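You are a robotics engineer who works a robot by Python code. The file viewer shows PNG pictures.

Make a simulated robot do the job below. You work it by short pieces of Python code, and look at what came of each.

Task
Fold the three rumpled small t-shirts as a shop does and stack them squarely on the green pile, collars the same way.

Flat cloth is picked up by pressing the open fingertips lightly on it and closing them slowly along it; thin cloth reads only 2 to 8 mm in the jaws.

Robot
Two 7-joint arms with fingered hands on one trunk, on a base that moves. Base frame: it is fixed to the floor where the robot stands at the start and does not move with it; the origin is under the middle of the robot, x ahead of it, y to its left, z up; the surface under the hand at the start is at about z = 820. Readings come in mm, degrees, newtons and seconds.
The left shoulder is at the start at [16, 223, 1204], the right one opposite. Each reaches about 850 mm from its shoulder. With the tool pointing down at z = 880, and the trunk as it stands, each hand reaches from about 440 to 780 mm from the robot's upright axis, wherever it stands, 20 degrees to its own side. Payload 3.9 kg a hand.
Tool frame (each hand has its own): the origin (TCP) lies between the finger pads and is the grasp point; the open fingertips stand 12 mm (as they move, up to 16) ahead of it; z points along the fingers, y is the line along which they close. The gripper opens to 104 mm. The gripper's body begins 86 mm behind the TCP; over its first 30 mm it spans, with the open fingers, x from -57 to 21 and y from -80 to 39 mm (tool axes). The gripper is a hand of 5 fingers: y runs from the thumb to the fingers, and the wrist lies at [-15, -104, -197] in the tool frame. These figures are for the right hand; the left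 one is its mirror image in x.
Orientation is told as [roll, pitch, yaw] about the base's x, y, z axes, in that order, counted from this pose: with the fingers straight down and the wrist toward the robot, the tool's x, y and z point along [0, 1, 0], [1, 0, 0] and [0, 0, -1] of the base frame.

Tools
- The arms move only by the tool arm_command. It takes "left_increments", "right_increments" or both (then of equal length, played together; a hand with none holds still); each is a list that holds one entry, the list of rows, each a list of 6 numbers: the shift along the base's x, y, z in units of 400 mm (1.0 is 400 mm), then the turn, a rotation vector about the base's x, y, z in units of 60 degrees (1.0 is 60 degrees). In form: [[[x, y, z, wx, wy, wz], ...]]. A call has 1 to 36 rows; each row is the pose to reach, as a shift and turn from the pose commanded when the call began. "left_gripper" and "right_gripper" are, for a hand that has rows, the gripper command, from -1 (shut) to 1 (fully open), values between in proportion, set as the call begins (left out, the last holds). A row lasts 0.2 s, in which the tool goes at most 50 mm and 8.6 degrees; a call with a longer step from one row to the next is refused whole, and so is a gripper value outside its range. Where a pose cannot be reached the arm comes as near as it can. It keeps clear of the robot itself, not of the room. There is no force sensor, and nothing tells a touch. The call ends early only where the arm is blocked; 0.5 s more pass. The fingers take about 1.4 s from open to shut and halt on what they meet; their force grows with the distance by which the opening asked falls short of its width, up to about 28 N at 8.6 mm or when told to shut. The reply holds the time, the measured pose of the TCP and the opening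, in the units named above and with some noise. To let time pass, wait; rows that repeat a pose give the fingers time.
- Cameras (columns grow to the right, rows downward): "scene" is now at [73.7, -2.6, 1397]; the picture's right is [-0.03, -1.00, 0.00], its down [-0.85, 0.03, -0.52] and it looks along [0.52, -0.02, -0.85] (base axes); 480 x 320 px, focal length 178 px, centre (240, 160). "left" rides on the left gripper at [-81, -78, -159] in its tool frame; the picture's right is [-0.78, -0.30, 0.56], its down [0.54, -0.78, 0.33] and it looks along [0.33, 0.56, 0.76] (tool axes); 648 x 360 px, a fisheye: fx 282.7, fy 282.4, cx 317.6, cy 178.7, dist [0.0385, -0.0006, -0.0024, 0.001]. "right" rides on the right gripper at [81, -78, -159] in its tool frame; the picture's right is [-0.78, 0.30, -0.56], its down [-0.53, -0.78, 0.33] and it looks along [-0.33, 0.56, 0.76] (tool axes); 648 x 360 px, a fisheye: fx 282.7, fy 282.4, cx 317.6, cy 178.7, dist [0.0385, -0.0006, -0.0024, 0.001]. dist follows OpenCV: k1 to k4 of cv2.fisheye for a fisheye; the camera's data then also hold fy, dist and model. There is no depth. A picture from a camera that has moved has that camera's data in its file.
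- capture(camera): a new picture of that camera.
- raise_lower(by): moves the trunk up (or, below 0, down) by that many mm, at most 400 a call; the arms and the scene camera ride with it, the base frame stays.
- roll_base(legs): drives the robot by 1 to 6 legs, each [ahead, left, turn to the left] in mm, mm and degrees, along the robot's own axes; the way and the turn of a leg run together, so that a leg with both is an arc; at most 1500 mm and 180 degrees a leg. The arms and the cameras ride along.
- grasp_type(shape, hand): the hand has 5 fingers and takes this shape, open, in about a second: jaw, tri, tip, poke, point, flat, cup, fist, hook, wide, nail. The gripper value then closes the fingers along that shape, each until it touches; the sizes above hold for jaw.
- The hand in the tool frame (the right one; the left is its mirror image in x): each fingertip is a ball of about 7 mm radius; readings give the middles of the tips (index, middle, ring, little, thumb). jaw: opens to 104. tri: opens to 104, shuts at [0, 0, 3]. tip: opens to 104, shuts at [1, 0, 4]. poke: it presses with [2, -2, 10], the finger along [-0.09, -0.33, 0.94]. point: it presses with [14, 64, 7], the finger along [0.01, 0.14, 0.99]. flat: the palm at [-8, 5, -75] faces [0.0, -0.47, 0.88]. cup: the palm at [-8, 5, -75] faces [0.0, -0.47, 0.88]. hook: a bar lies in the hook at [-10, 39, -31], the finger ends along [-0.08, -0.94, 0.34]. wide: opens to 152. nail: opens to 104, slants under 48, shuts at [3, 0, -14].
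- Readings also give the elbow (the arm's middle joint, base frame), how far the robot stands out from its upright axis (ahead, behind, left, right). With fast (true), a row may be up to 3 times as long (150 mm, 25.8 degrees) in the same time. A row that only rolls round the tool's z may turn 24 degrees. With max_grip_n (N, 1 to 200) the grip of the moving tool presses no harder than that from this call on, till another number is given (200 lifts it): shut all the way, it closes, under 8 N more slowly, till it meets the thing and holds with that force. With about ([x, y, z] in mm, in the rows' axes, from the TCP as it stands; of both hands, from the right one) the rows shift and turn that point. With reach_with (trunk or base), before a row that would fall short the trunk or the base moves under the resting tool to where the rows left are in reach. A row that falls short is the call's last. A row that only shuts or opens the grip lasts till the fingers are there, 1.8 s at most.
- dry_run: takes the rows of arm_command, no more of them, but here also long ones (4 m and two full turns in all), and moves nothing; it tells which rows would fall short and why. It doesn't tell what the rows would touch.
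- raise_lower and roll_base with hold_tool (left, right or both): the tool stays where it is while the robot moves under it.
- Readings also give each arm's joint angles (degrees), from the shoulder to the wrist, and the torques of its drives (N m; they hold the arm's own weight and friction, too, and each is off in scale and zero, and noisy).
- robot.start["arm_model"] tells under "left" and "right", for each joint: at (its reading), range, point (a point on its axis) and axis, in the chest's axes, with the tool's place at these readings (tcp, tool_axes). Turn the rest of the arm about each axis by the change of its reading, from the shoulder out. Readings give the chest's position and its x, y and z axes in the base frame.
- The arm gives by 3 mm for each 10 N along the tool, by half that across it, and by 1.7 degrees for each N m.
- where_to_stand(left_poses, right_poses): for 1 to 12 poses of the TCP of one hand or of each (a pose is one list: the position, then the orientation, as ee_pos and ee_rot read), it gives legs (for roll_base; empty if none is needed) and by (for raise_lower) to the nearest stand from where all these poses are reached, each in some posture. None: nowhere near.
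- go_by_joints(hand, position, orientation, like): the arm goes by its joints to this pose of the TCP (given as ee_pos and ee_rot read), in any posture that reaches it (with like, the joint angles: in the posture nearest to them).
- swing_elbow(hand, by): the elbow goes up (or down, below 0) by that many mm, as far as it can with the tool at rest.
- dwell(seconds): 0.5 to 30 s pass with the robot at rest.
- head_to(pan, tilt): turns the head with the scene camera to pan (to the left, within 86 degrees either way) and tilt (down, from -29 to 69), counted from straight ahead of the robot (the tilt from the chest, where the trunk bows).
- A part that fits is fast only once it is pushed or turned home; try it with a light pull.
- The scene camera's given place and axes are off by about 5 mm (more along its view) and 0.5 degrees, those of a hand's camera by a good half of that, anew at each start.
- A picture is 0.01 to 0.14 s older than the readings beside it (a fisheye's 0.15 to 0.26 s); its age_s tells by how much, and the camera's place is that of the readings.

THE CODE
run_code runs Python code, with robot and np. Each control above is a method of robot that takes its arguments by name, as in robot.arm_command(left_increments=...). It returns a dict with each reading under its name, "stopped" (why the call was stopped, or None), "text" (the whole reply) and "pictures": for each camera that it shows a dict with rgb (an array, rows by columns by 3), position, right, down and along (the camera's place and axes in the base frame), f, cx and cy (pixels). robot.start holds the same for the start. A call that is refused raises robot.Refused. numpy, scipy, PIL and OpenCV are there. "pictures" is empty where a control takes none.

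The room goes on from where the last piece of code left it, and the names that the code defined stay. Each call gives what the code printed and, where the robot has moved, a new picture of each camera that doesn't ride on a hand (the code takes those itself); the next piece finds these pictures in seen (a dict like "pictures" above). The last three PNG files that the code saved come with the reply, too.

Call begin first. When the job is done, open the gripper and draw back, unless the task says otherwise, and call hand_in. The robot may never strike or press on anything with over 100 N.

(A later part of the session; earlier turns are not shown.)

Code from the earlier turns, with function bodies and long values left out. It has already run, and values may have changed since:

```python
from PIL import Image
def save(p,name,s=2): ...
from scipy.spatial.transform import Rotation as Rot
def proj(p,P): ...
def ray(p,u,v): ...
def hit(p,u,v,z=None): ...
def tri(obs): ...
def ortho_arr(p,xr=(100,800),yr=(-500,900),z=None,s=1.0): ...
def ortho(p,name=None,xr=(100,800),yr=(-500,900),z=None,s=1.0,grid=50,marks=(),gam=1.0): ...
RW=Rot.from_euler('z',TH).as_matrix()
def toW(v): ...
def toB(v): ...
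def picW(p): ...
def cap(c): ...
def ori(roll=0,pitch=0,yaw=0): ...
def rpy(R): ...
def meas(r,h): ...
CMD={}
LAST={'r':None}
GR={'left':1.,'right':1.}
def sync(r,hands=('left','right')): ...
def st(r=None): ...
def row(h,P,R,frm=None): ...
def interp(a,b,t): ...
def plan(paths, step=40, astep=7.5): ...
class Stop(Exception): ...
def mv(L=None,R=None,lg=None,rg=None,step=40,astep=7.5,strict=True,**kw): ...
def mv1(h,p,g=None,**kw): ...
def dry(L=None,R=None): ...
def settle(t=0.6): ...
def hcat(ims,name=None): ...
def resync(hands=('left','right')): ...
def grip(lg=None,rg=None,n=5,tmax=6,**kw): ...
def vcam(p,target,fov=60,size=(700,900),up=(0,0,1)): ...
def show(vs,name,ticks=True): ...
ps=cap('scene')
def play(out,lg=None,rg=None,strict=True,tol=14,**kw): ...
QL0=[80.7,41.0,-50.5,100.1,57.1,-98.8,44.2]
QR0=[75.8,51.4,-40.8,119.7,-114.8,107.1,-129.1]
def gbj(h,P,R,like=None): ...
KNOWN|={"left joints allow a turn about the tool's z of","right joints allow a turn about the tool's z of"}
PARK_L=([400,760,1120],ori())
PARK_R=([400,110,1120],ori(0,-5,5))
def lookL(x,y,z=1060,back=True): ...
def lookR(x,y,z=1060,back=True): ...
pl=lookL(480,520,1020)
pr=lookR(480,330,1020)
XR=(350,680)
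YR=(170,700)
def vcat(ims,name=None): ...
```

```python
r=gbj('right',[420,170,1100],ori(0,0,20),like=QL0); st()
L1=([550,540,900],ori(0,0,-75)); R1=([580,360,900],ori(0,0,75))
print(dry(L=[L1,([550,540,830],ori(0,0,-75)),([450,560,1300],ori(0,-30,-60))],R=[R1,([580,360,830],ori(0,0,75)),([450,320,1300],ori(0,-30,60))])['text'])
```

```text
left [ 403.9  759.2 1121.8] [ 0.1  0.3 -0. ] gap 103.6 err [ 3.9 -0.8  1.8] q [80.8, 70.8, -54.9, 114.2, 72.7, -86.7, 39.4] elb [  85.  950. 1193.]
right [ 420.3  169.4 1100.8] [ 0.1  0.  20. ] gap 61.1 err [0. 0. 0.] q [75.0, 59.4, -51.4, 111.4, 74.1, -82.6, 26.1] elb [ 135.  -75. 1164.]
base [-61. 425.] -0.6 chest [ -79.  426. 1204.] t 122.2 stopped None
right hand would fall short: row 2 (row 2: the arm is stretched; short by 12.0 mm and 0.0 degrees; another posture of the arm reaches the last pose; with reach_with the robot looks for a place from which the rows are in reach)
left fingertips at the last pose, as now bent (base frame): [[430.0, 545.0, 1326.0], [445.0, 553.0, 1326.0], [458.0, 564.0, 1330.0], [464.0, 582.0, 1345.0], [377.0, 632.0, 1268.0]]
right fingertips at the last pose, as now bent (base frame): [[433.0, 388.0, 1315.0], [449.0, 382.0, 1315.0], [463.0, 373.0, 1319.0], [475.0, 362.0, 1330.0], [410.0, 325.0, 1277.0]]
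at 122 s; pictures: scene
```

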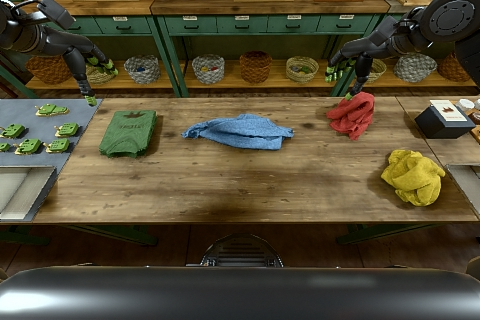

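```python
def base():
    b=LAST['r']['robot x, y, heading']; P=toW([b[0],b[1],0]); return np.array([P[0],P[1],b[2]-4.4])
def drive(x,y,hd=0,**kw):
    b=base(); d=np.array([x-b[0],y-b[1]]); c,s=np.cos(np.radians(b[2])),np.sin(np.radians(b[2]))
    legs=[[float(c*d[0]+s*d[1]),float(-s*d[0]+c*d[1]),0]]
    if abs(hd-b[2])>0.8: legs.append([0,0,float(hd-b[2])])
    r=robot.roll_base(legs=legs,**kw); sync(r)
    if r['stopped']: print('BASE STOPPED',r['stopped'])
    print('base',base().round(1)); return r
def go(L=None,R=None,**kw):
    # move, then correct from the measured pose (free air only)
    r=mv(L=L,R=R,**kw); hs=[h for h,p in (('left',L),('right',R)) if p is not None]
    tg={h:CMD[h] for h in hs}; resync(hs)
    if max(np.linalg.norm(tg[h][0]-CMD[h][0]) for h in hs)>1.5: r=mv(L=tg.get('left'),R=tg.get('right'))
    return r
drive(-12,440)
r=go(L=([550,545,890],ori(0,0,-75)),R=([580,355,890],ori(0,0,75)),lg=0.1,rg=0.1); settle(); st()
pl=cap('left'); pr=cap('right')
hcat([Image.fromarray(pl['rgb']),Image.fromarray(pr['rgb'])]).resize((1944,540),Image.LANCZOS).save('a.png')
```

```text
base [-5.700e+00  4.399e+02 -1.000e-01]
left [549.2 543.5 890.8] [ -0.2   0.  -74.8] gap 56.9 err [-0.8 -1.5  0.8] q [65.2, 29.9, -64.9, 70.6, 90.2, -64.8, -44.5] elb [ 275.  811. 1085.]
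right [579.4 355.3 890.6] [ 0.  -0.1 75.2] gap 56.4 err [-0.6  0.3  0.6] q [65.7, 20.6, -59.5, 58.0, 86.6, -68.3, -50.2] elb [ 292.  117. 1081.]
base [ -6. 440.] -0.1 chest [ -29.  440. 1207.] t 128.6 stopped None
at 129 s; pictures: scene, a.png
```

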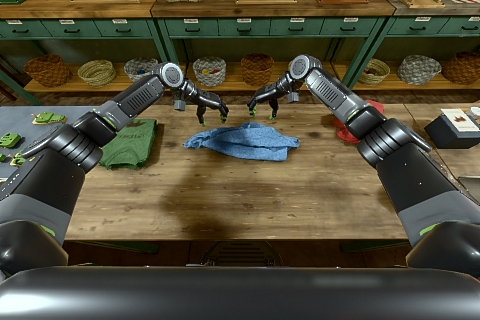

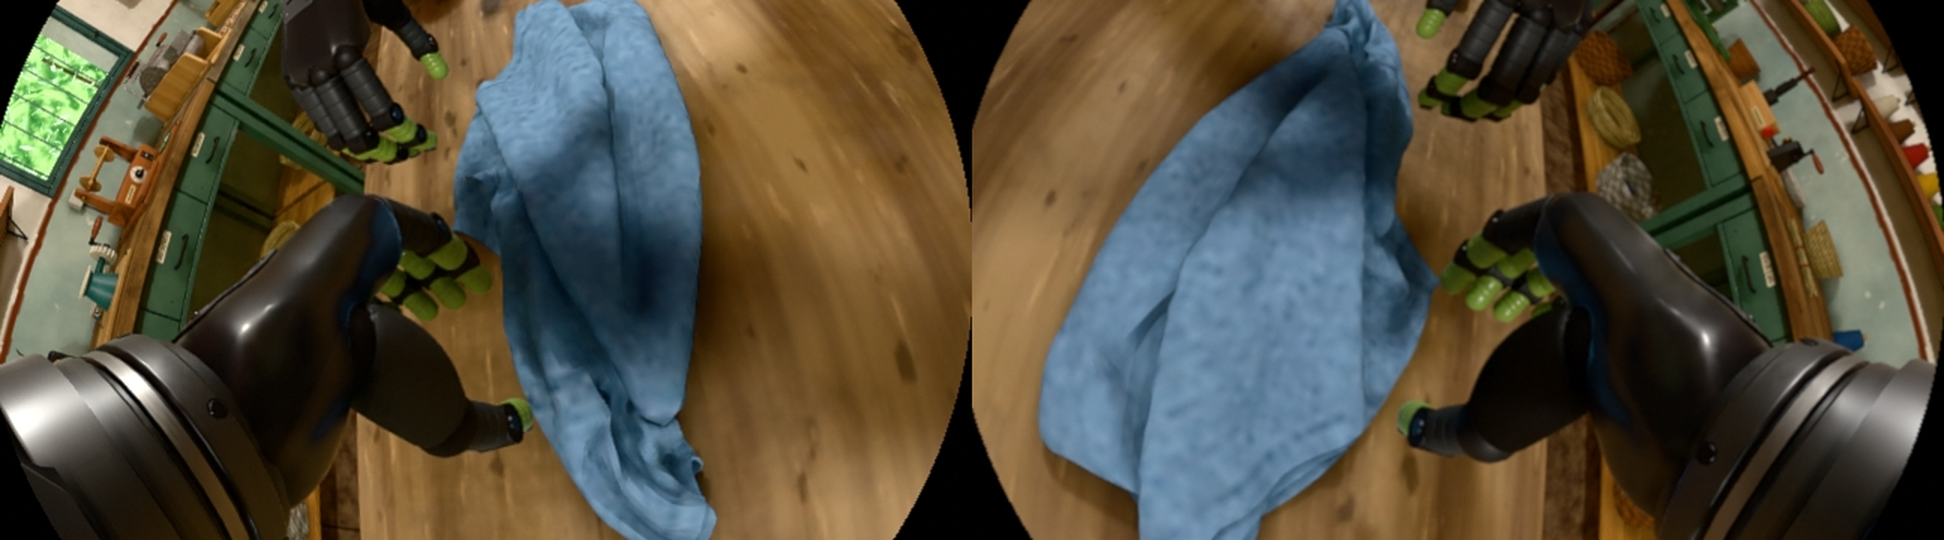

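```python
def tips(h,pose=None):
    P,R=pose or CMD[h]; return [P+R@np.array(t) for t in LAST['r'][h+'_fingertips']]
def near(h,p,z=828,w=90,s=4,pose=None):
    P=(pose or CMD[h])[0]
    return ortho(p,None,xr=(int(P[0])-w,int(P[0])+w),yr=(int(P[1])-w,int(P[1])+w),z=z,s=s,grid=25,marks=tips(h,pose))
hcat([near('left',pl),near('right',pr)],'a.png')
```

```text
at 129 s; pictures: a.png
```

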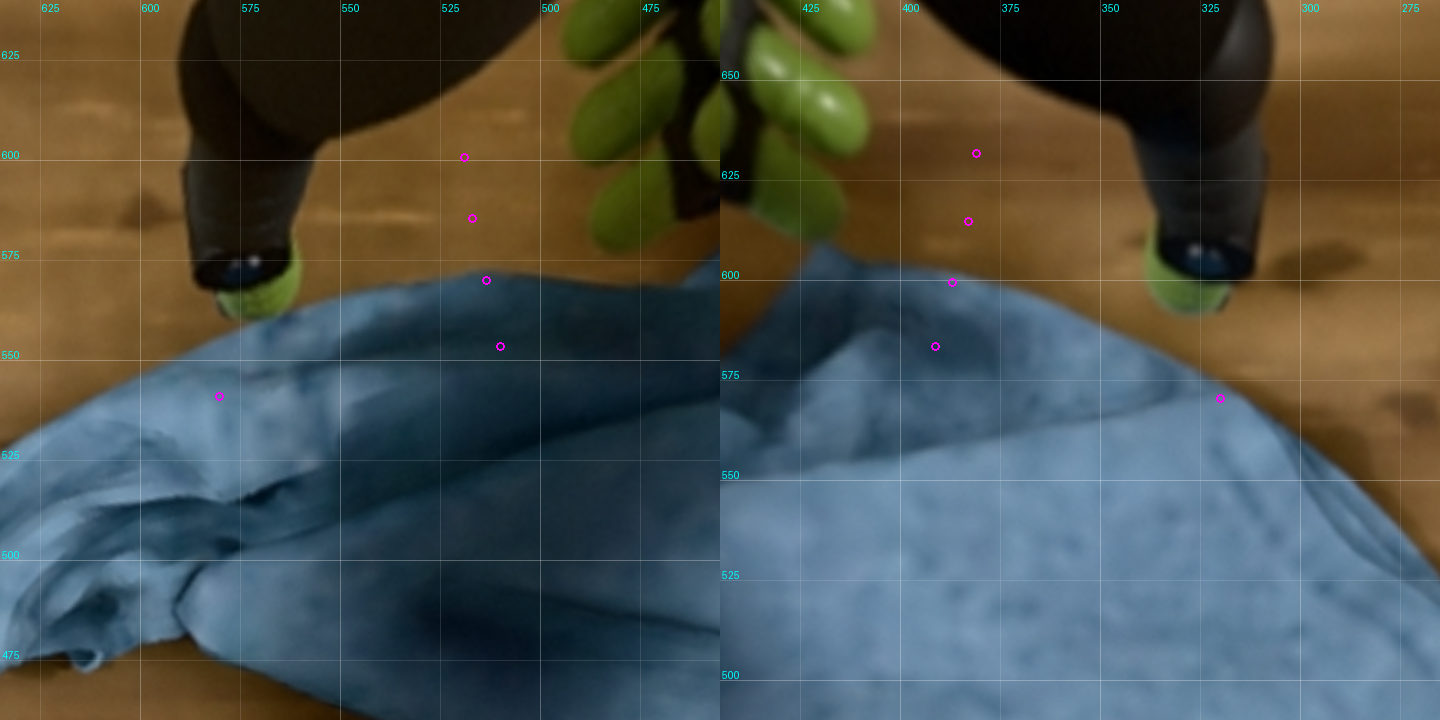

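```python
r=mv(L=([552,545,870],None),R=([582,367,870],ori(0,0,70)),lg=0.0,rg=-0.1); settle(0.8)
r=mv(L=([552,545,831],None),R=([582,367,831],None),step=15); settle(); st()
r=grip(lg=-1,rg=-1)
print(r['left_fingertips'],r['right_fingertips'])
r=mv(L=([545,548,900],None),R=([570,362,900],None),step=20); settle(); st()
pl=cap('left'); pr=cap('right')
def both(name='a.png'):
    hcat([Image.fromarray(pl['rgb']),Image.fromarray(pr['rgb'])]).resize((1944,540),Image.LANCZOS).save(name)
both()
```

```text
left [548.8 542.6 835.8] [ -0.2  -0.1 -74.8] gap 52.0 err [-3.2 -2.4  4.8] q [60.4, 27.3, -64.9, 64.9, 89.3, -60.7, -50.3] elb [ 273.  795. 1058.]
right [584.  366.1 832.7] [-0.1 -0.3 70. ] gap 46.8 err [ 2.  -0.9  1.7] q [61.9, 17.7, -61.6, 53.0, 84.4, -60.1, -49.5] elb [ 287.  132. 1058.]
base [ -6. 440.] -0.1 chest [ -29.  440. 1206.] t 131.9 stopped None
gaps 0.1 0.1 t 134.4
[[-6.4, 5.1, 5.7], [11.7, 1.4, 4.4], [27.5, -0.4, 1.3], [42.9, 3.1, -12.7], [0.1, -9.8, 4.1]] [[8.8, 2.8, 3.8], [-13.4, 3.1, 5.0], [-26.6, 0.7, 1.8], [-43.5, 1.2, -11.5], [-1.5, -7.8, 2.6]]
left [544.3 546.8 901.9] [ -0.2   0.  -75.4] gap 0.1 err [-0.7 -1.2  1.9] q [65.8, 31.3, -64.7, 72.8, 90.8, -65.7, -43.6] elb [ 274.  817. 1088.]
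right [569.5 362.8 901.6] [ 0.1 -0.1 70.1] gap 0.1 err [-0.5  0.8  1.6] q [65.2, 23.3, -60.5, 66.1, 83.3, -66.0, -39.3] elb [ 284.  101. 1078.]
base [ -6. 440.] -0.1 chest [ -29.  440. 1205.] t 136.5 stopped None
at 137 s; pictures: scene, a.png
```

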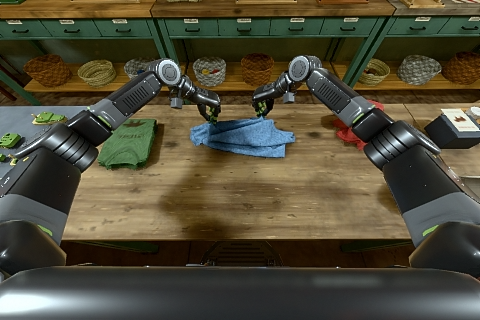

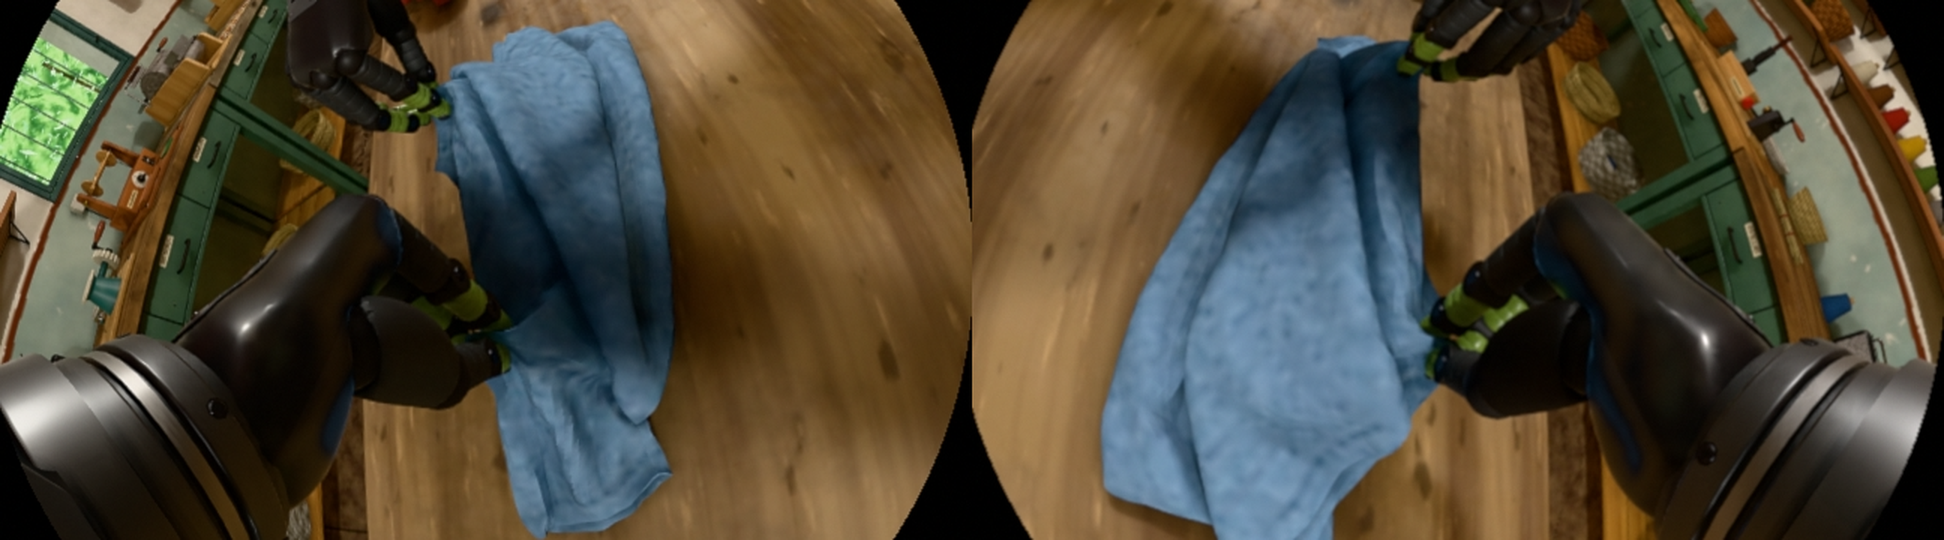

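```python
Lp=[([500,545,1100],ori(0,-15,-65)),([450,545,1290],ori(0,-30,-55))]
Rp=[([500,350,1100],ori(0,-15,65)),([450,345,1290],ori(0,-30,55))]
print(dry(L=Lp,R=Rp)['text'][:200])
r=mv(L=Lp,R=Rp,step=35); settle(1.5); st()
robot.head_to(pan=0,tilt=42)
ps=cap('scene'); v=vcam(ps,[450,445,1080],65,size=(900,900)); show([v],'a.png')
pl=cap('left'); pr=cap('right'); both('b.png')
```

```text
every row is in reach
left fingertips at the last pose, as now bent (base frame): [[405.0, 565.0, 1292.0], [416.0, 581.0, 1290.0], [427.0, 592.0, 1292.0], [436.0, 606.0, 1304.0], [403.0, 579.0, 1287.0
left [ 450.9  541.6 1292.5] [ -0.4 -30.  -55.1] gap 0.1 err [ 0.9 -3.4  2.5] q [87.8, 48.8, -44.6, 108.2, 94.8, -64.6, 7.4] elb [ 237.  899. 1213.]
right [ 447.3  346.  1287.3] [  0.2 -30.   54.8] gap 0.1 err [-2.7  1.  -2.7] q [83.5, 44.5, -39.1, 109.3, 90.2, -68.4, 9.0] elb [ 245.   -6. 1190.]
base [ -6. 440.] -0.1 chest [ -31.  440. 1207.] t 141.9 stopped None
at 143 s; pictures: scene, a.png, b.png
```

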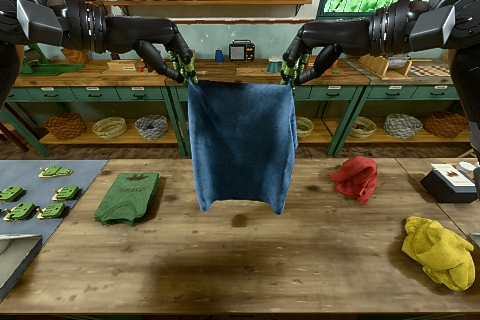

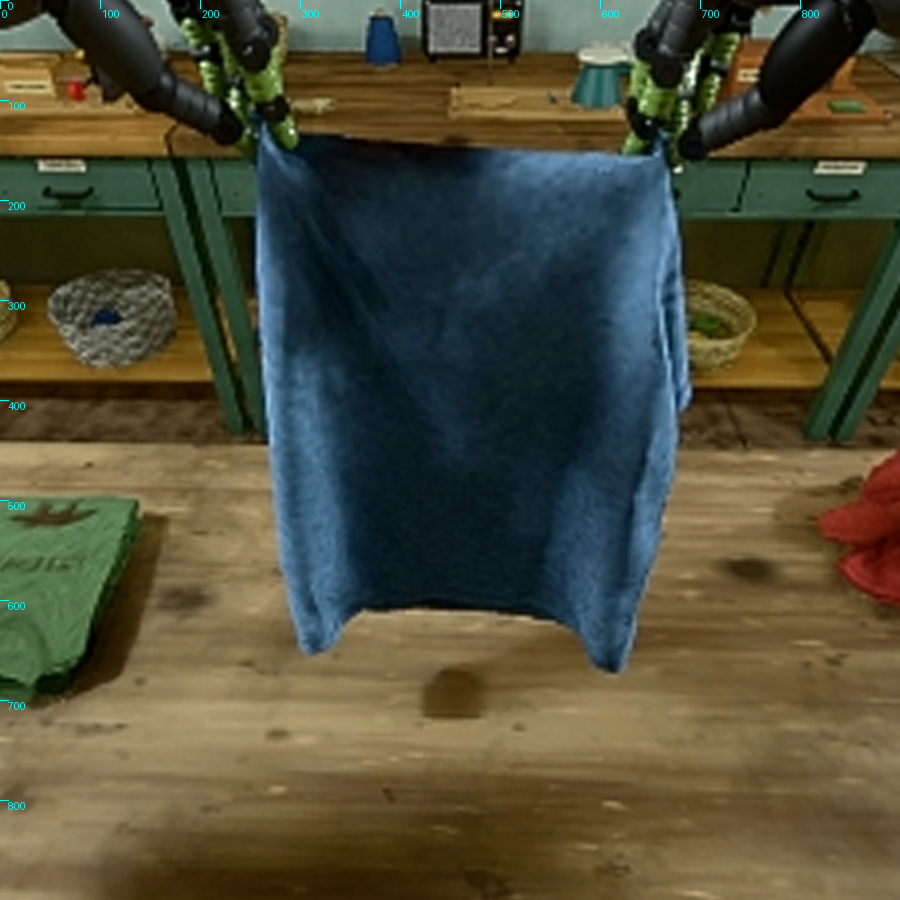

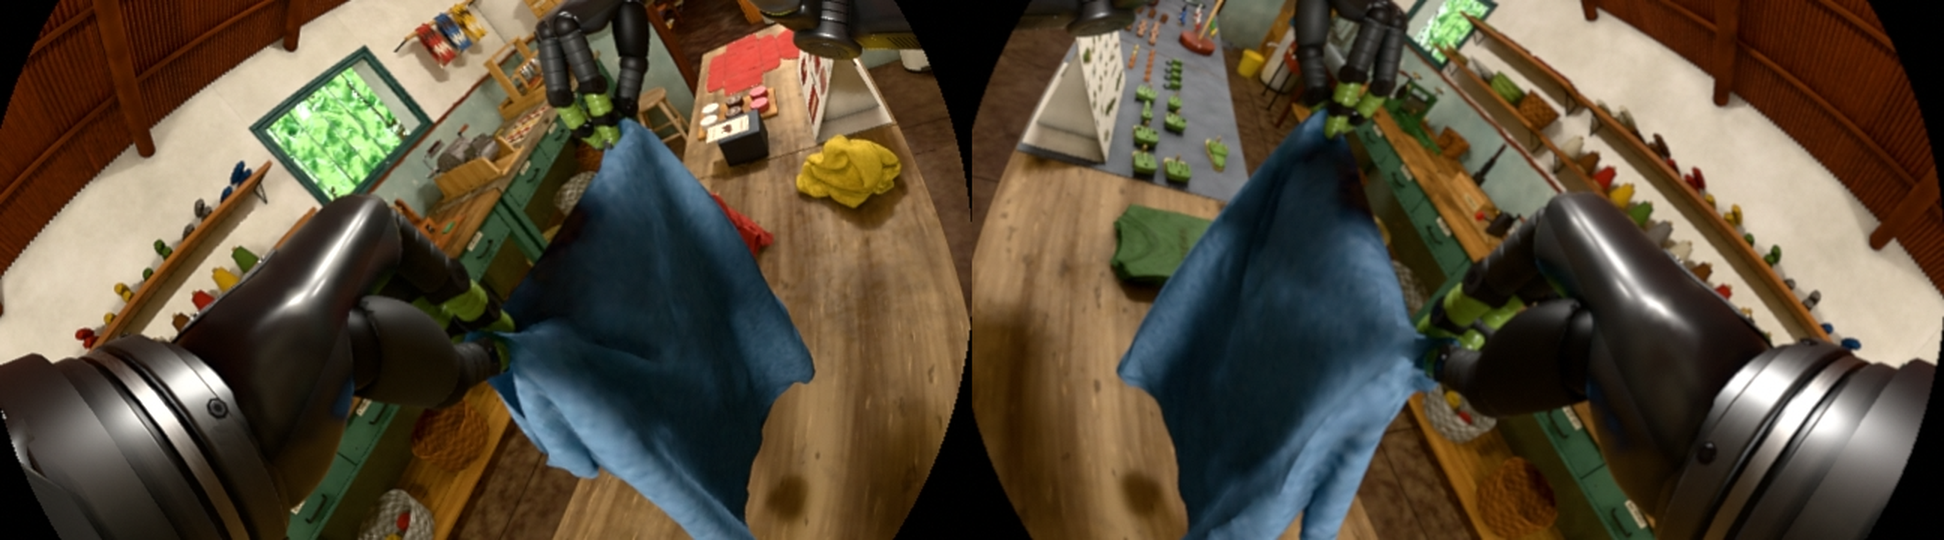

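```python
def sym(x,z,hw,yc=445,roll=0,pitch=0,yaw=60):
    return ([x,yc+hw,z],ori(-roll,pitch,-yaw)),([x,yc-hw,z],ori(roll,pitch,yaw))
def symv(pts,**kw):
    return mv(L=[p[0] for p in pts],R=[p[1] for p in pts],**kw)
def symd(pts):
    t=dry(L=[p[0] for p in pts],R=[p[1] for p in pts])['text']; print([l for l in t.split('\n') if 'fingertips' not in l])
pts=[sym(600,1260,100,pitch=-30,yaw=55),sym(600,1190,100,pitch=-25,yaw=55),sym(430,1010,100,pitch=-10,yaw=55),sym(250,850,100,pitch=0,yaw=55)]
symd(pts)
```

```text
['every row is in reach']
at 143 s; pictures: scene
```

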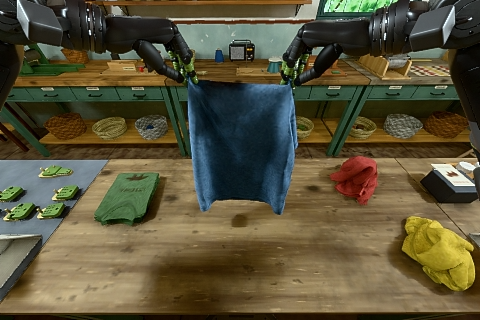

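```python
r=symv(pts[:1],step=30); settle(1.0)
r=symv(pts[1:],step=30); st()
r=symv([sym(240,840,100,yaw=55)],step=20)
r=grip(lg=-0.1,rg=-0.1)
r=symv([sym(240,950,110,yaw=55)])
PARK_L=([400,760,1120],ori(0,0,-10)); PARK_R=([400,120,1120],ori(0,0,10))
r=mv(L=PARK_L,R=PARK_R); robot.head_to(pan=0,tilt=62); st()
XR=(140,760); YR=(120,780)
ps=cap('scene'); ortho(ps,'a.png',xr=XR,yr=YR,z=828,s=1.8)
```

```text
left [251.1 541.7 851.6] [ -0.3  -0.1 -55.5] gap 0.1 err [ 1.1 -3.3  1.6] q [36.7, 57.8, -73.7, 139.8, 33.1, -56.8, 27.3] elb [ 126.  930. 1062.]
right [246.  345.9 853.7] [-0.1 -0.2 54.9] gap 0.1 err [-4.   0.9  3.7] q [31.0, 54.4, -67.6, 140.5, 32.4, -61.2, 24.8] elb [ 112.  -41. 1037.]
base [ -6. 440.] -0.1 chest [ -33.  441. 1211.] t 151.3 stopped None
gaps 47.4 47.6 t 155.1
NOTE ['left hand out of reach, approached as far as the arm can: row 1 (row 1: joint 4 at its end (1 is at the shoulder); short by 13.0 mm and 0.0 degrees)', 'right hand out of reach, approached as far as the arm can: row 1 (row 1: joint 4 at its end (1 is at the shoulder); short by 4.0 mm and 0.0 degrees)']
STOPPED:  left off by 87 mm 0 deg right off by 74 mm 0 deg
left [238.5 545.  863.8] [ -0.2   0.  -55.4] gap 47.4 err [0. 0. 0.] q [36.5, 59.4, -72.8, 143.5, 33.2, -58.6, 28.5] elb [ 122.  933. 1064.]
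right [242.5 341.8 875.9] [-0.1 -0.1 54.9] gap 47.6 err [0. 0. 0.] q [32.6, 55.6, -65.9, 143.7, 35.2, -63.7, 25.6] elb [ 117.  -44. 1045.]
base [ -6. 440.] -0.1 chest [ -33.  439. 1210.] t 155.8 stopped None
Traceback (most recent call last):
  File "code29", line 6, in <module>
    r=symv([sym(240,950,110,yaw=55)])
  File "code28", line 5, in symv
    return mv(L=[p[0] for p in pts],R=[p[1] for p in pts],**kw)
  File "code6", line 74, in mv
    return play(plan(paths,step,astep),lg,rg,strict,**kw)
  File "code21", line 22, in play
    if strict: st(r); raise Stop(bad)
                      ^^^^^^^^^^^^^^^
Stop:  left off by 87 mm 0 deg right off by 74 mm 0 deg
at 156 s; pictures: scene
```

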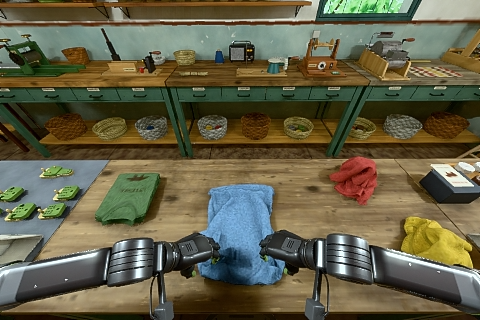

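```python
r=symv([sym(290,930,115,yaw=55),sym(360,1020,200,yaw=40)])
PARK_L=([420,760,1120],ori(0,0,-10)); PARK_R=([420,120,1120],ori(0,0,10))
r=mv(L=PARK_L,R=PARK_R); robot.head_to(pan=0,tilt=62); st()
XR=(140,760); YR=(120,780)
ps=cap('scene'); ortho(ps,'a.png',xr=XR,yr=YR,z=828,s=1.8)
```

```text
left [ 422.4  758.7 1122.1] [-0.3  0.  -9.8] gap 47.4 err [ 2.4 -1.3  2.1] q [74.8, 73.9, -48.4, 118.6, 78.5, -83.6, 32.2] elb [ 119.  974. 1194.]
right [ 420.7  120.9 1115.5] [ 0.2  0.2 10.2] gap 47.6 err [ 0.7  0.9 -4.5] q [67.7, 71.3, -41.2, 118.6, 76.4, -85.4, 31.0] elb [ 118.  -92. 1174.]
base [ -6. 440.] -0.1 chest [ -31.  440. 1207.] t 159.3 stopped None
at 161 s; pictures: scene, a.png
```

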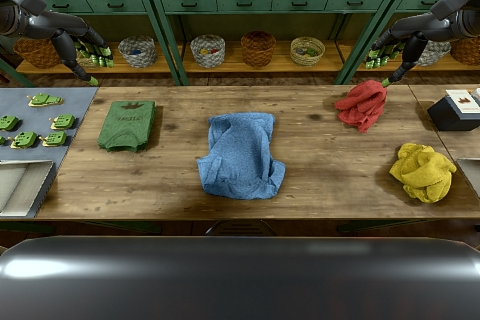

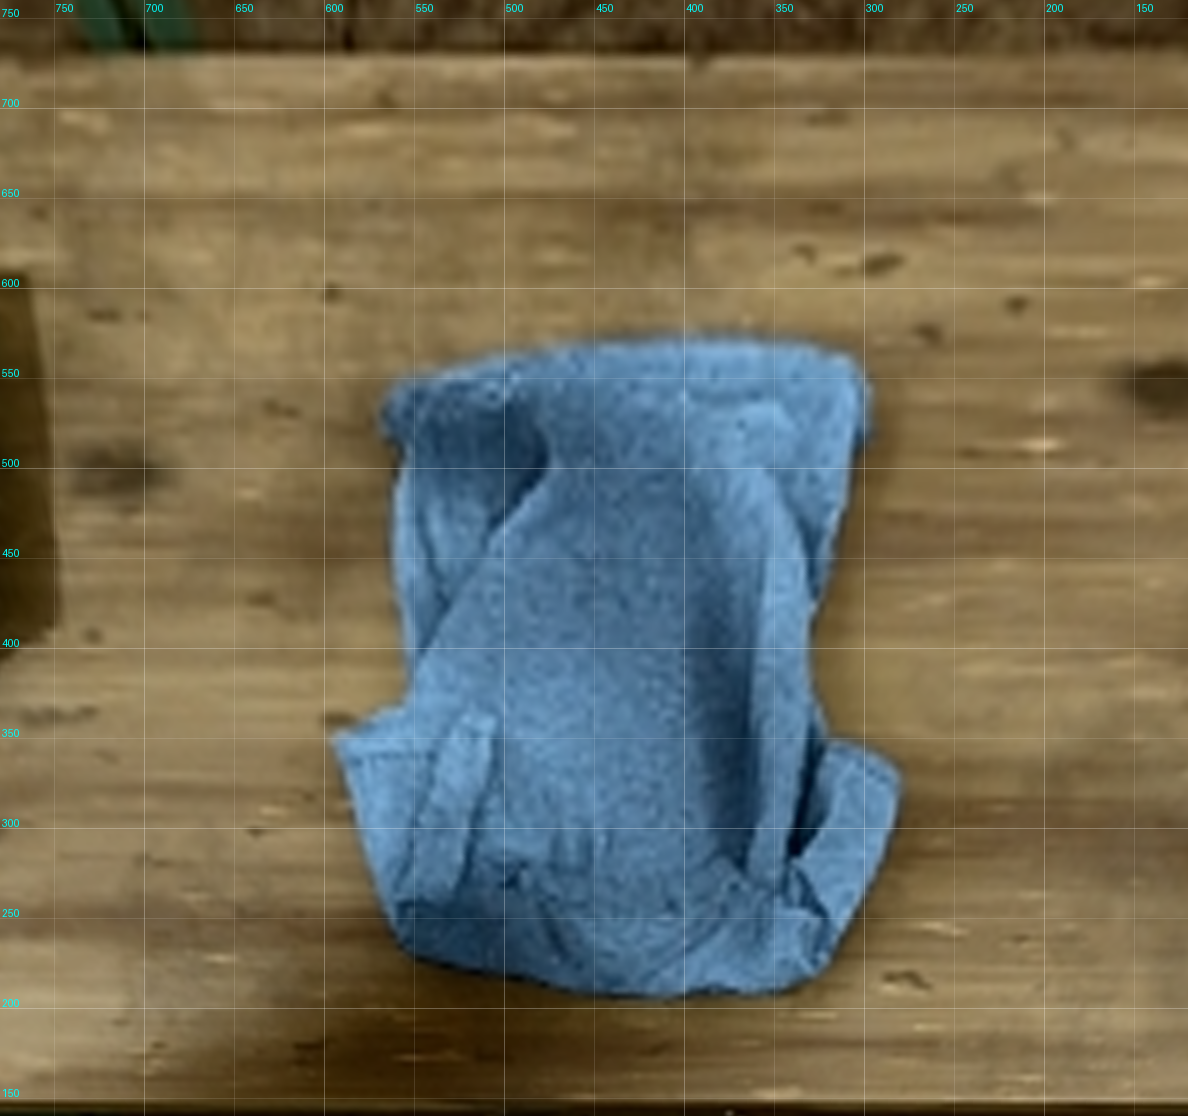

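```python
pl=lookL(450,530,1080); pr=lookR(450,340,1080)
hcat([ortho(p,None,xr=(170,640),yr=(240,640),z=835,s=2.2) for p in (pl,pr)],'a.png')
```

```text
at 168 s; pictures: scene, a.png
```

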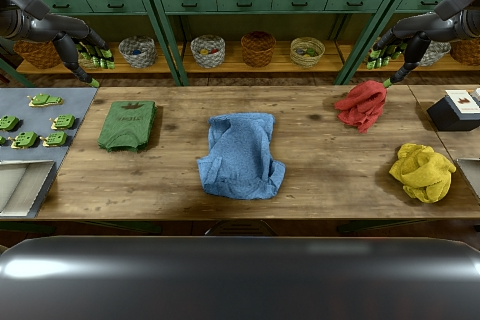

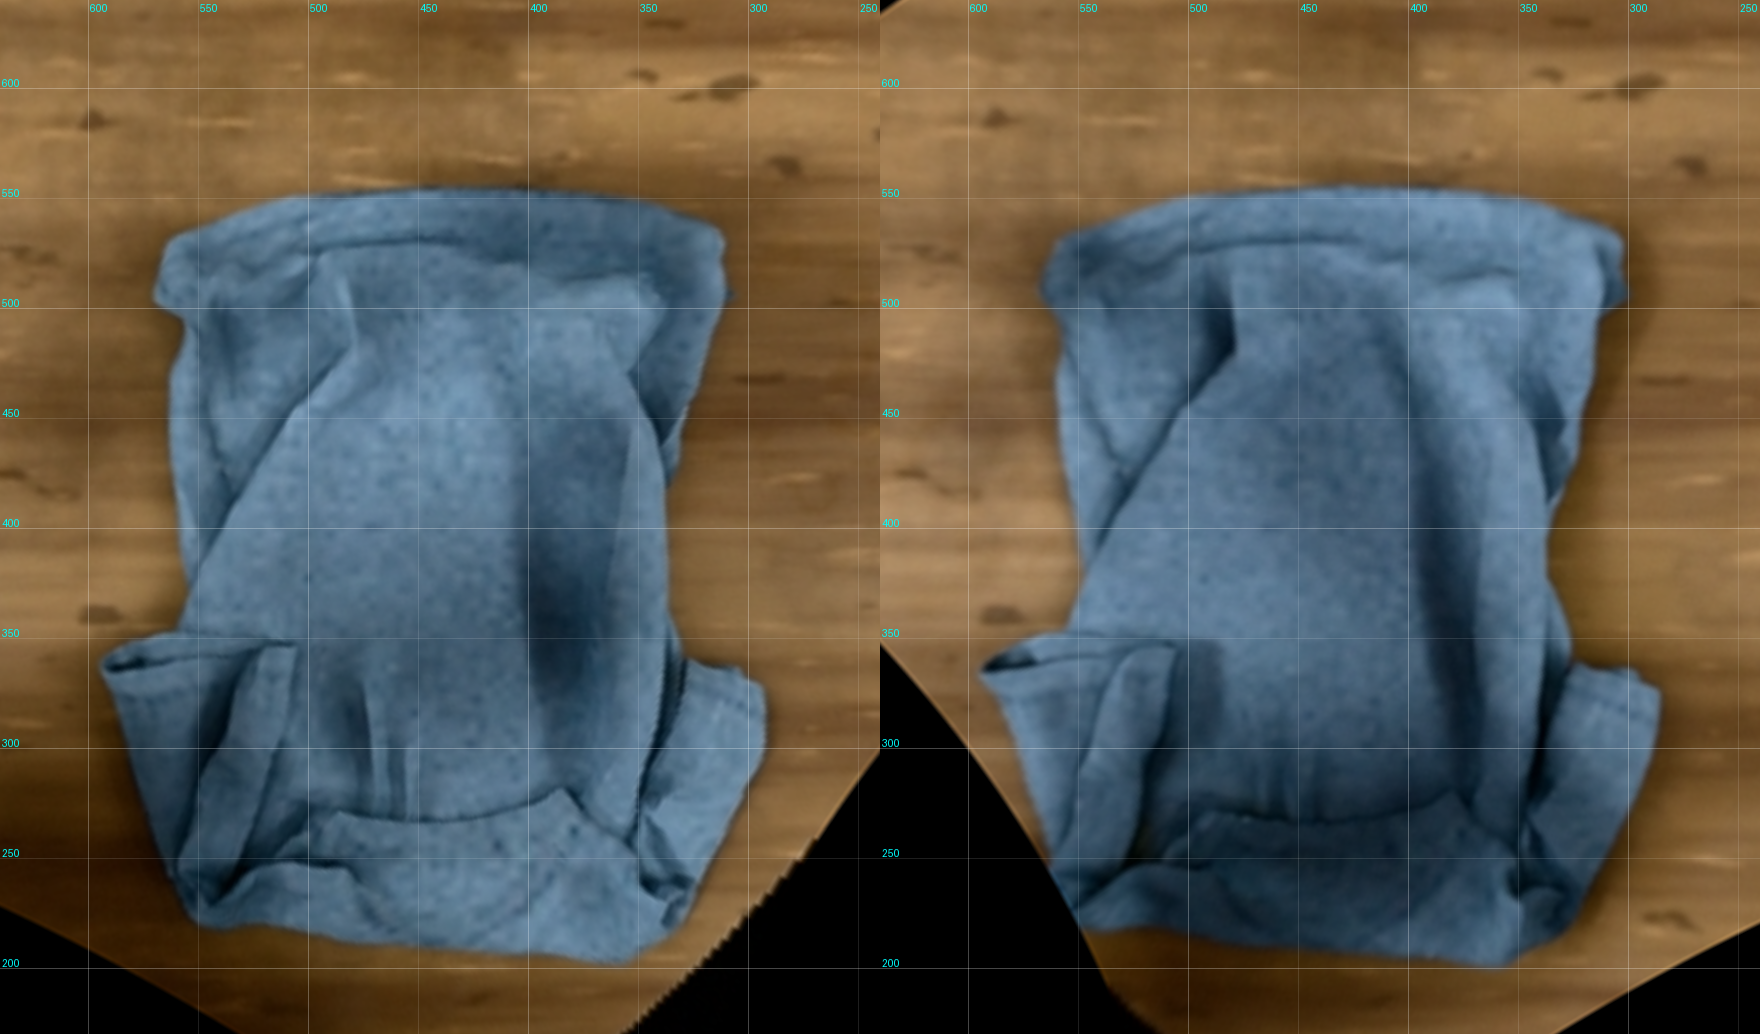

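```python
def gv(gap): return gap/52.-1
def closeup(name='a.png',hs=('left','right'),z=830,**kw):
    settle(); ims=[]
    for h in hs:
        PIC[h]=cap(h); ims.append(near(h,PIC[h],z=z,**kw))
    hcat(ims,name)
PIC={}
r=go(L=([512,556,890],ori(0,0,-80)),R=([512,318,890],ori(0,0,80)),lg=gv(40),rg=gv(40))
closeup()
```

```text
at 173 s; pictures: scene, a.png
```

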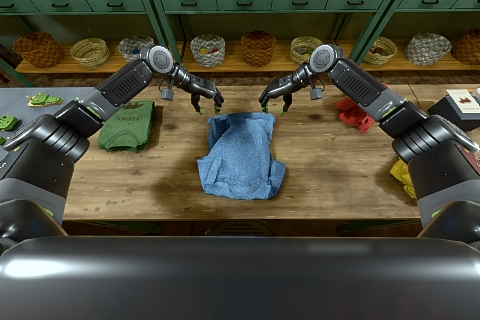

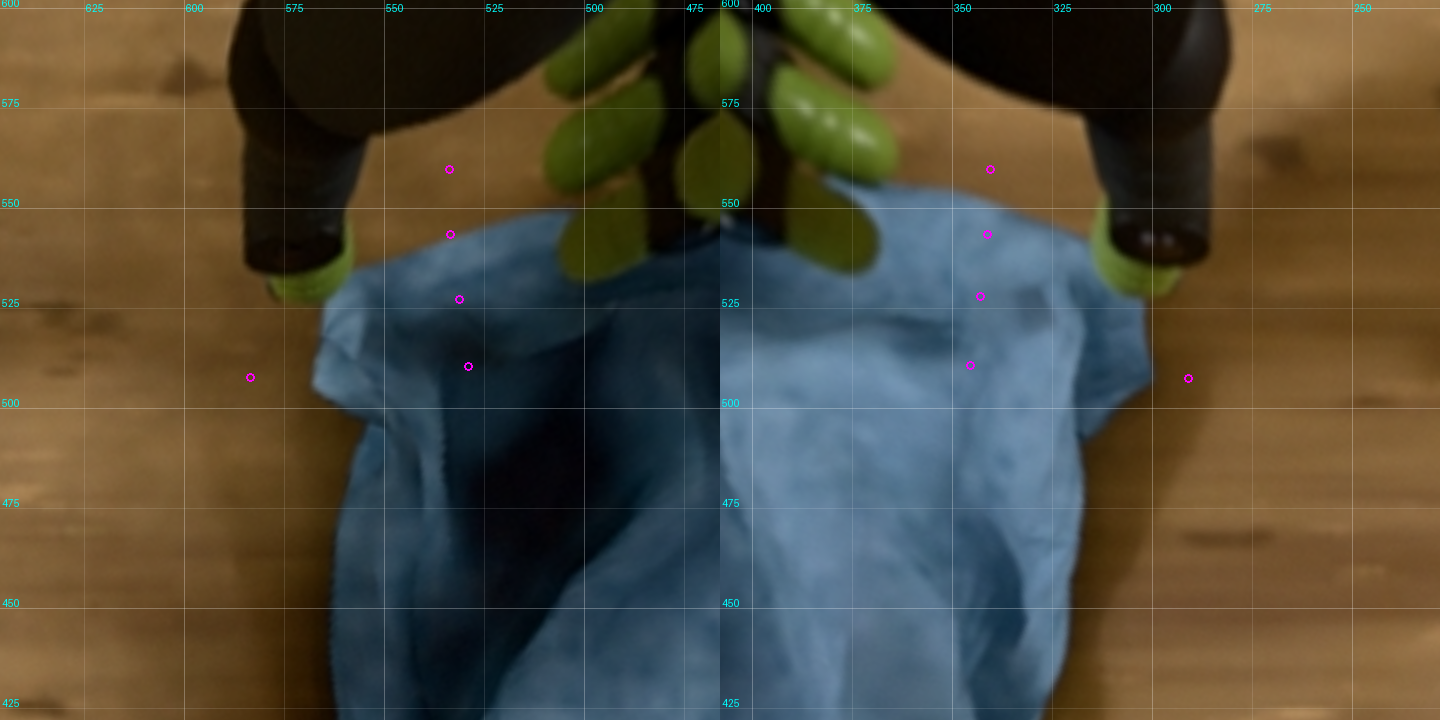

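```python
r=mv(L=([512,557,831],None),R=([512,313,831],None),step=15); settle(); st()
r=grip(lg=-1,rg=-1)
r=mv(L=([505,557,900],None),R=([505,313,900],None),step=20); settle()
pl=cap('left'); pr=cap('right'); both('b.png')
pts=[sym(450,1100,122,yc=435,pitch=-15,yaw=70),sym(450,1300,124,yc=435,pitch=-30,yaw=60)]
r=symv(pts,step=35); settle(1.5); st()
robot.head_to(pan=0,tilt=45)
ps=cap('scene'); v=vcam(ps,[450,445,1080],65,size=(900,900)); show([v],'a.png')
```

```text
left [512.  556.8 833.8] [  0.2  -0.4 -79.9] gap 38.1 err [ 0.  -0.2  2.8] q [56.3, 32.9, -63.0, 74.2, 89.4, -62.3, -52.4] elb [ 250.  824. 1054.]
right [514.5 314.4 833. ] [-0.3 -0.5 80.1] gap 40.1 err [2.5 1.4 2. ] q [55.8, 31.9, -61.1, 72.5, 89.1, -64.0, -54.7] elb [ 244.   58. 1049.]
base [ -6. 440.] -0.1 chest [ -31.  441. 1208.] t 174.9 stopped None
gaps 0.2 0.2 t 177.3
left [ 450.5  559.4 1303.1] [  0.  -30.4 -59.8] gap 0.2 err [0.5 0.4 3.1] q [85.8, 48.7, -40.5, 104.0, 101.1, -67.5, -1.4] elb [ 235.  898. 1205.]
right [ 449.4  309.9 1303.4] [ -0.1 -30.1  60. ] gap 0.2 err [-0.6 -1.1  3.4] q [84.7, 47.8, -38.2, 102.7, 101.6, -69.8, -3.2] elb [ 235.  -20. 1201.]
base [ -6. 440.] -0.1 chest [ -31.  440. 1210.] t 184.1 stopped None
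at 185 s; pictures: scene, b.png, a.png
```

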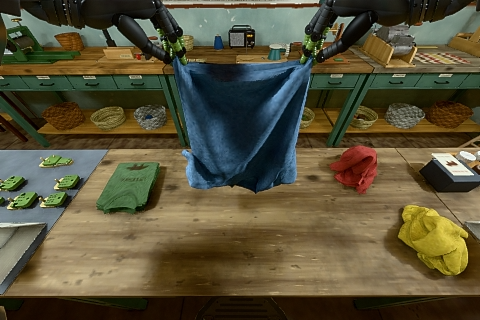

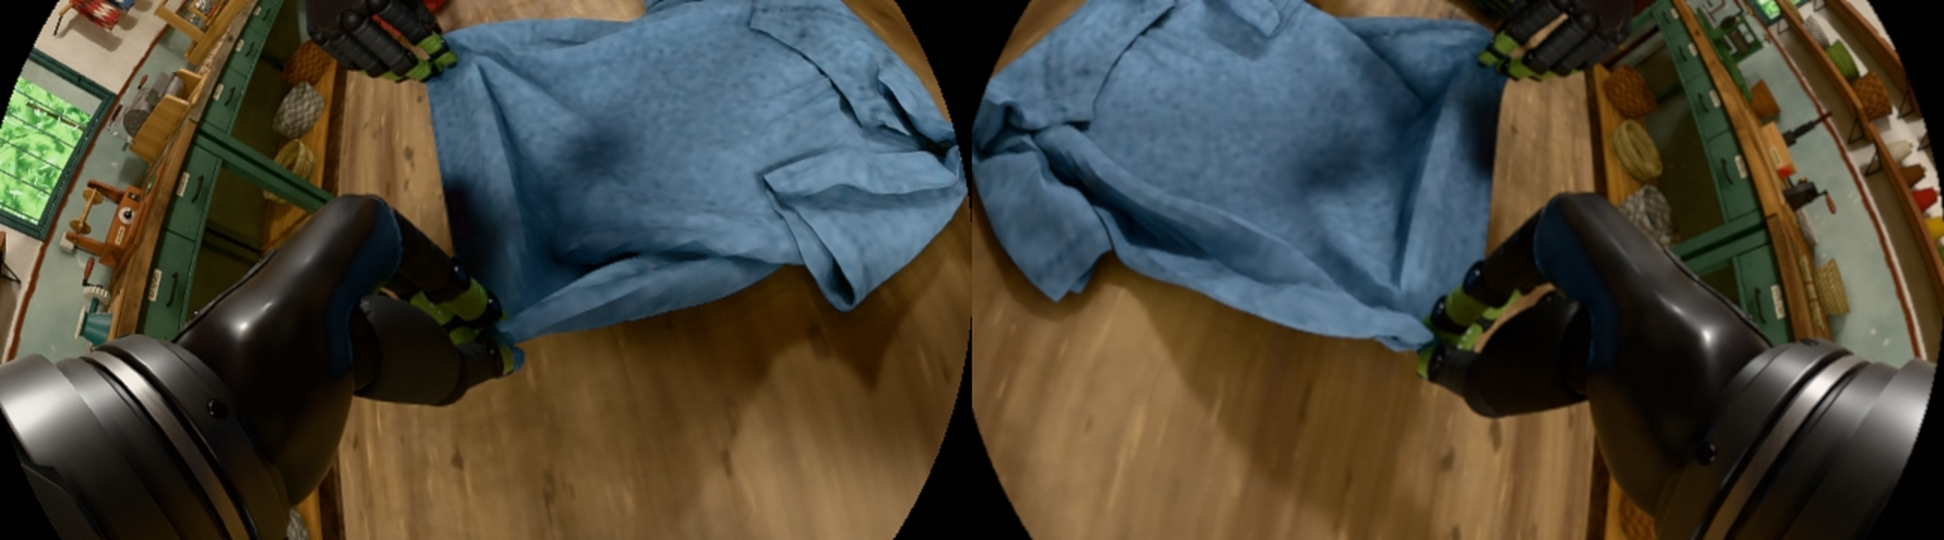

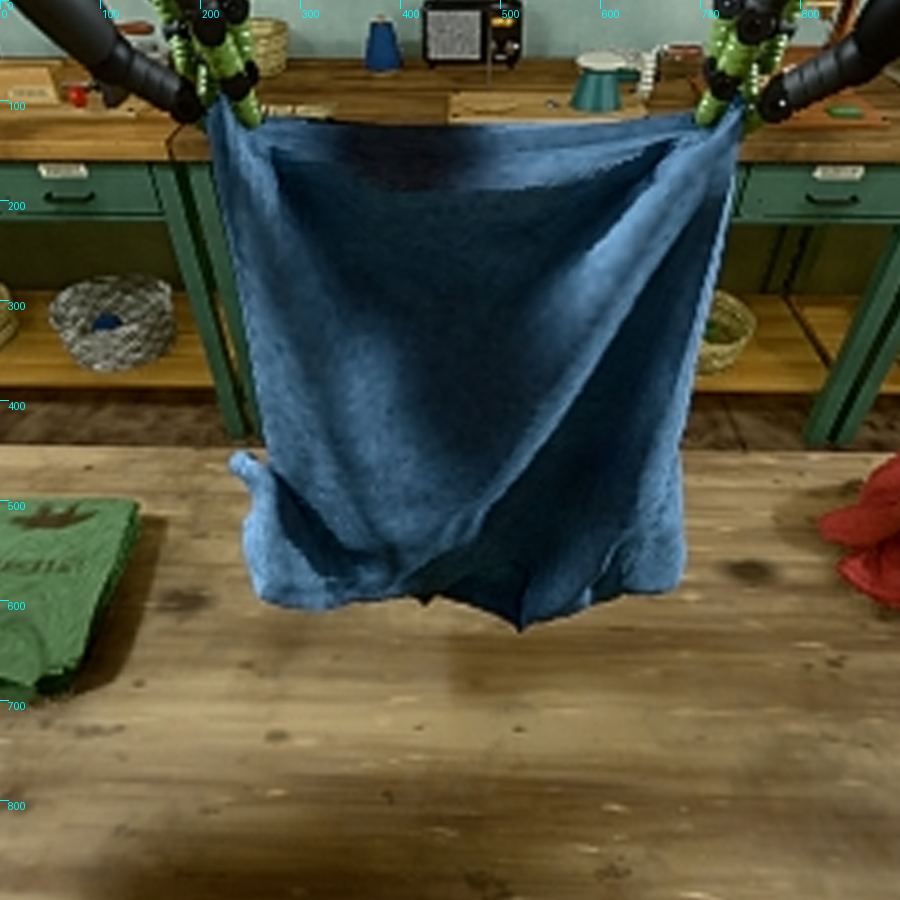

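```python
def hitx(p,u,v,x):
    d=ray(p,u,v); o=np.asarray(p['position']); return o+d*(x-o[0])/d[0]
print(hitx(v,521,630,450),hitx(v,300,608,450))
yc=435
pts=[sym(700,1260,124,yc,pitch=-40,yaw=45),sym(700,1215,124,yc,pitch=-40,yaw=45),sym(590,1150,124,yc,pitch=-30,yaw=55),sym(420,1000,124,yc,pitch=-15,yaw=70),sym(250,850,124,yc,pitch=0,yaw=80),sym(225,840,124,yc,pitch=0,yaw=80)]
symd(pts)
```

```text
[450.         379.11680123 854.92109558] [450.         580.28390464 885.43694344]
['every row is in reach']
at 189 s; pictures: scene
```

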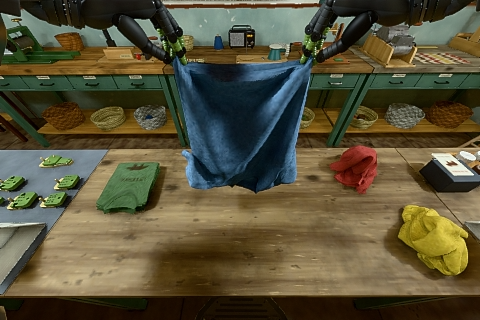

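```python
r=symv([sym(450,1300,124,yc,pitch=0,yaw=70)]); settle(1.0)
pl=cap('left'); pr=cap('right'); ps=cap('scene')
v1=vcam(pl,[450,435,950],70,size=(600,700)); v2=vcam(pr,[450,435,950],70,size=(600,700)); v3=vcam(ps,[450,435,1000],60,size=(600,700))
show([v1,v2,v3],'a.png'); st()
```

```text
left [ 452.2  557.8 1304.2] [  0.1  -0.2 -69.9] gap 0.2 err [ 2.2 -1.2  4.2] q [104.8, 32.4, -53.4, 79.5, 105.5, -98.6, -11.6] elb [ 286.  825. 1288.]
right [ 450.8  311.4 1303. ] [-0.2 -0.3 70.1] gap 0.2 err [0.8 0.4 3. ] q [104.1, 32.2, -52.3, 79.1, 105.2, -99.4, -12.8] elb [ 281.   53. 1279.]
base [ -6. 440.] -0.1 chest [ -31.  440. 1207.] t 194.3 stopped None
at 194 s; pictures: scene, a.png
```

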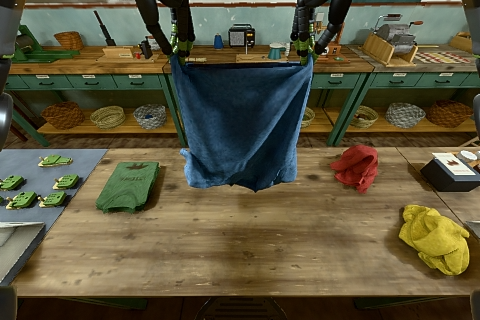

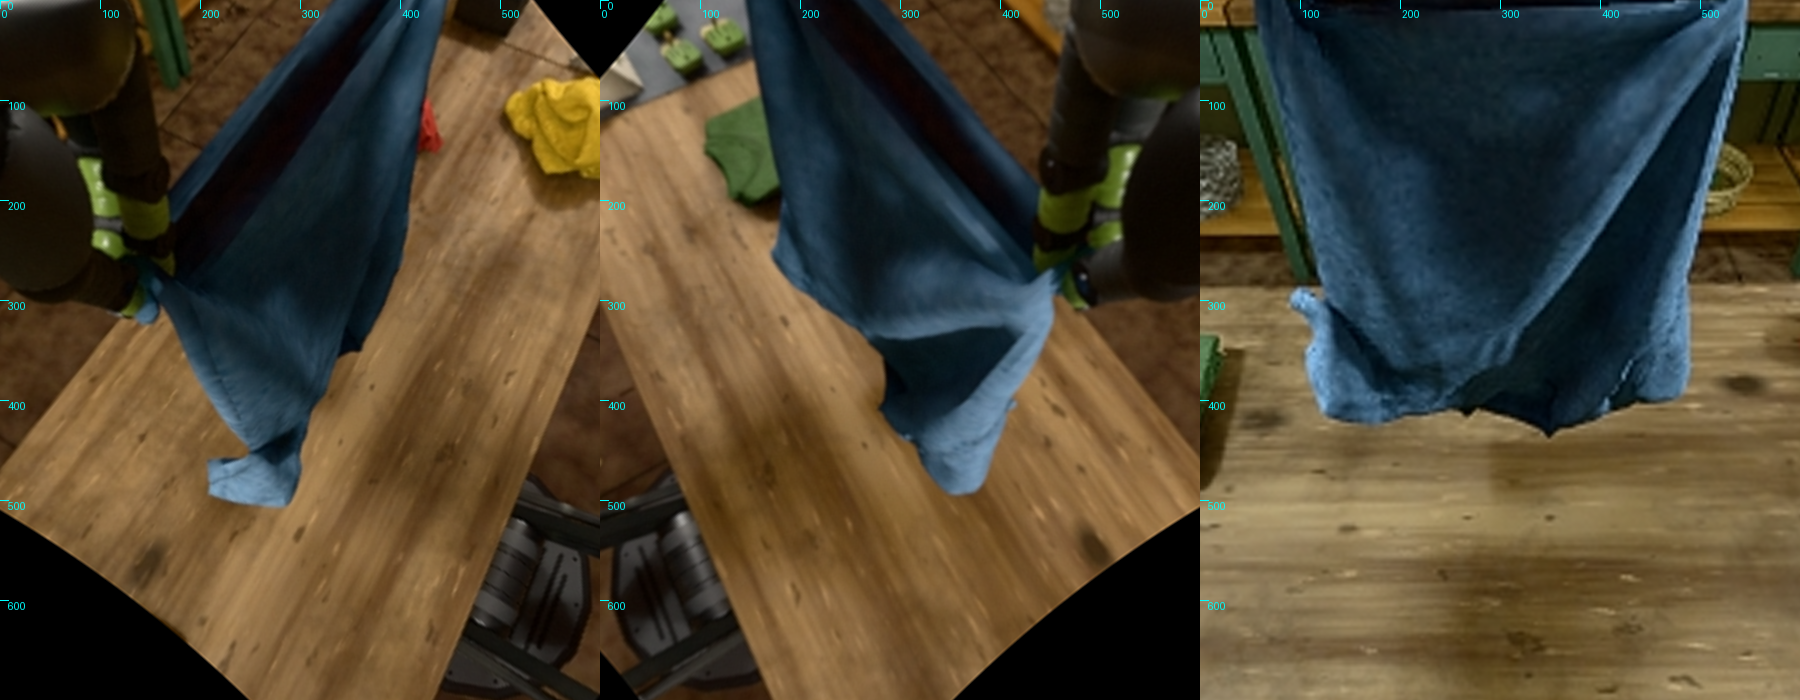

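```python
print(tri([(v1,361,350),(v2,280,410),(v3,348,436)]))
print(tri([(v1,288,505),(v3,130,415)]))
print(tri([(v1,208,462),(v3,92,295)]))
print(tri([(v2,370,493),(v3,485,392)]))
```

```text
(array([396.9691277 , 392.21351326, 934.64529911]), [np.float64(3.951027731656035), np.float64(2.001043632924634), np.float64(2.4115791649930993)])
(array([ 375.9213899 ,  580.92899238, 1001.30466377]), [np.float64(3.150081489105649), np.float64(3.15008148910578)])
(array([ 433.16715787,  595.60963059, 1089.41798193]), [np.float64(4.247034275625308), np.float64(4.247034275625414)])
(array([425.30947195, 266.7069531 , 969.68946067]), [np.float64(4.3544846544046845), np.float64(4.3544846544046)])
at 194 s; pictures: none, as the robot has not moved
```

```python
def fastrows(pts,**kw):
    out={'left':[(np.array(p[0][0],float),p[0][1]) for p in pts],'right':[(np.array(p[1][0],float),p[1][1]) for p in pts]}
    return play(out,fast=True,**kw)
r=symv([sym(470,1300,124,yc,pitch=-25,yaw=62)])
k=dict(yc=yc,pitch=-25,yaw=62)
pts=[sym(470,1380,124,**k),sym(470,1270,124,**k),sym(470,1380,124,**k),sym(470,1270,124,**k),sym(470,1380,124,**k),sym(470,1270,124,**k),sym(470,1300,124,**k),sym(540,1300,124,**k),sym(430,1300,124,**k),sym(540,1300,124,**k),sym(470,1300,124,**k),sym(470,1300,124,**k)]
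t0=LAST['r']['time']; r=fastrows(pts); print(r['time']-t0); settle(1.5); st()
pl=cap('left'); pr=cap('right'); ps=cap('scene')
v1=vcam(pl,[450,435,950],70,size=(600,700)); v2=vcam(pr,[450,435,950],70,size=(600,700)); v3=vcam(ps,[450,435,1080],70,size=(600,700))
show([v1,v2,v3],'a.png')
```

```text
3.1000000000000227
left [ 474.6  566.3 1300.3] [  0.  -25.2 -62. ] gap 0.2 err [4.6 7.3 0.3] q [89.0, 44.6, -42.8, 94.7, 102.7, -74.1, -8.0] elb [ 256.  880. 1219.]
right [ 468.7  306.  1301.5] [ -0.2 -25.2  62.1] gap 0.2 err [-1.3 -5.   1.5] q [88.9, 44.6, -42.1, 94.8, 103.4, -74.9, -8.5] elb [ 249.   -6. 1218.]
base [ -8. 440.] -0.2 chest [ -31.  440. 1212.] t 200.4 stopped None
at 200 s; pictures: scene, a.png
```

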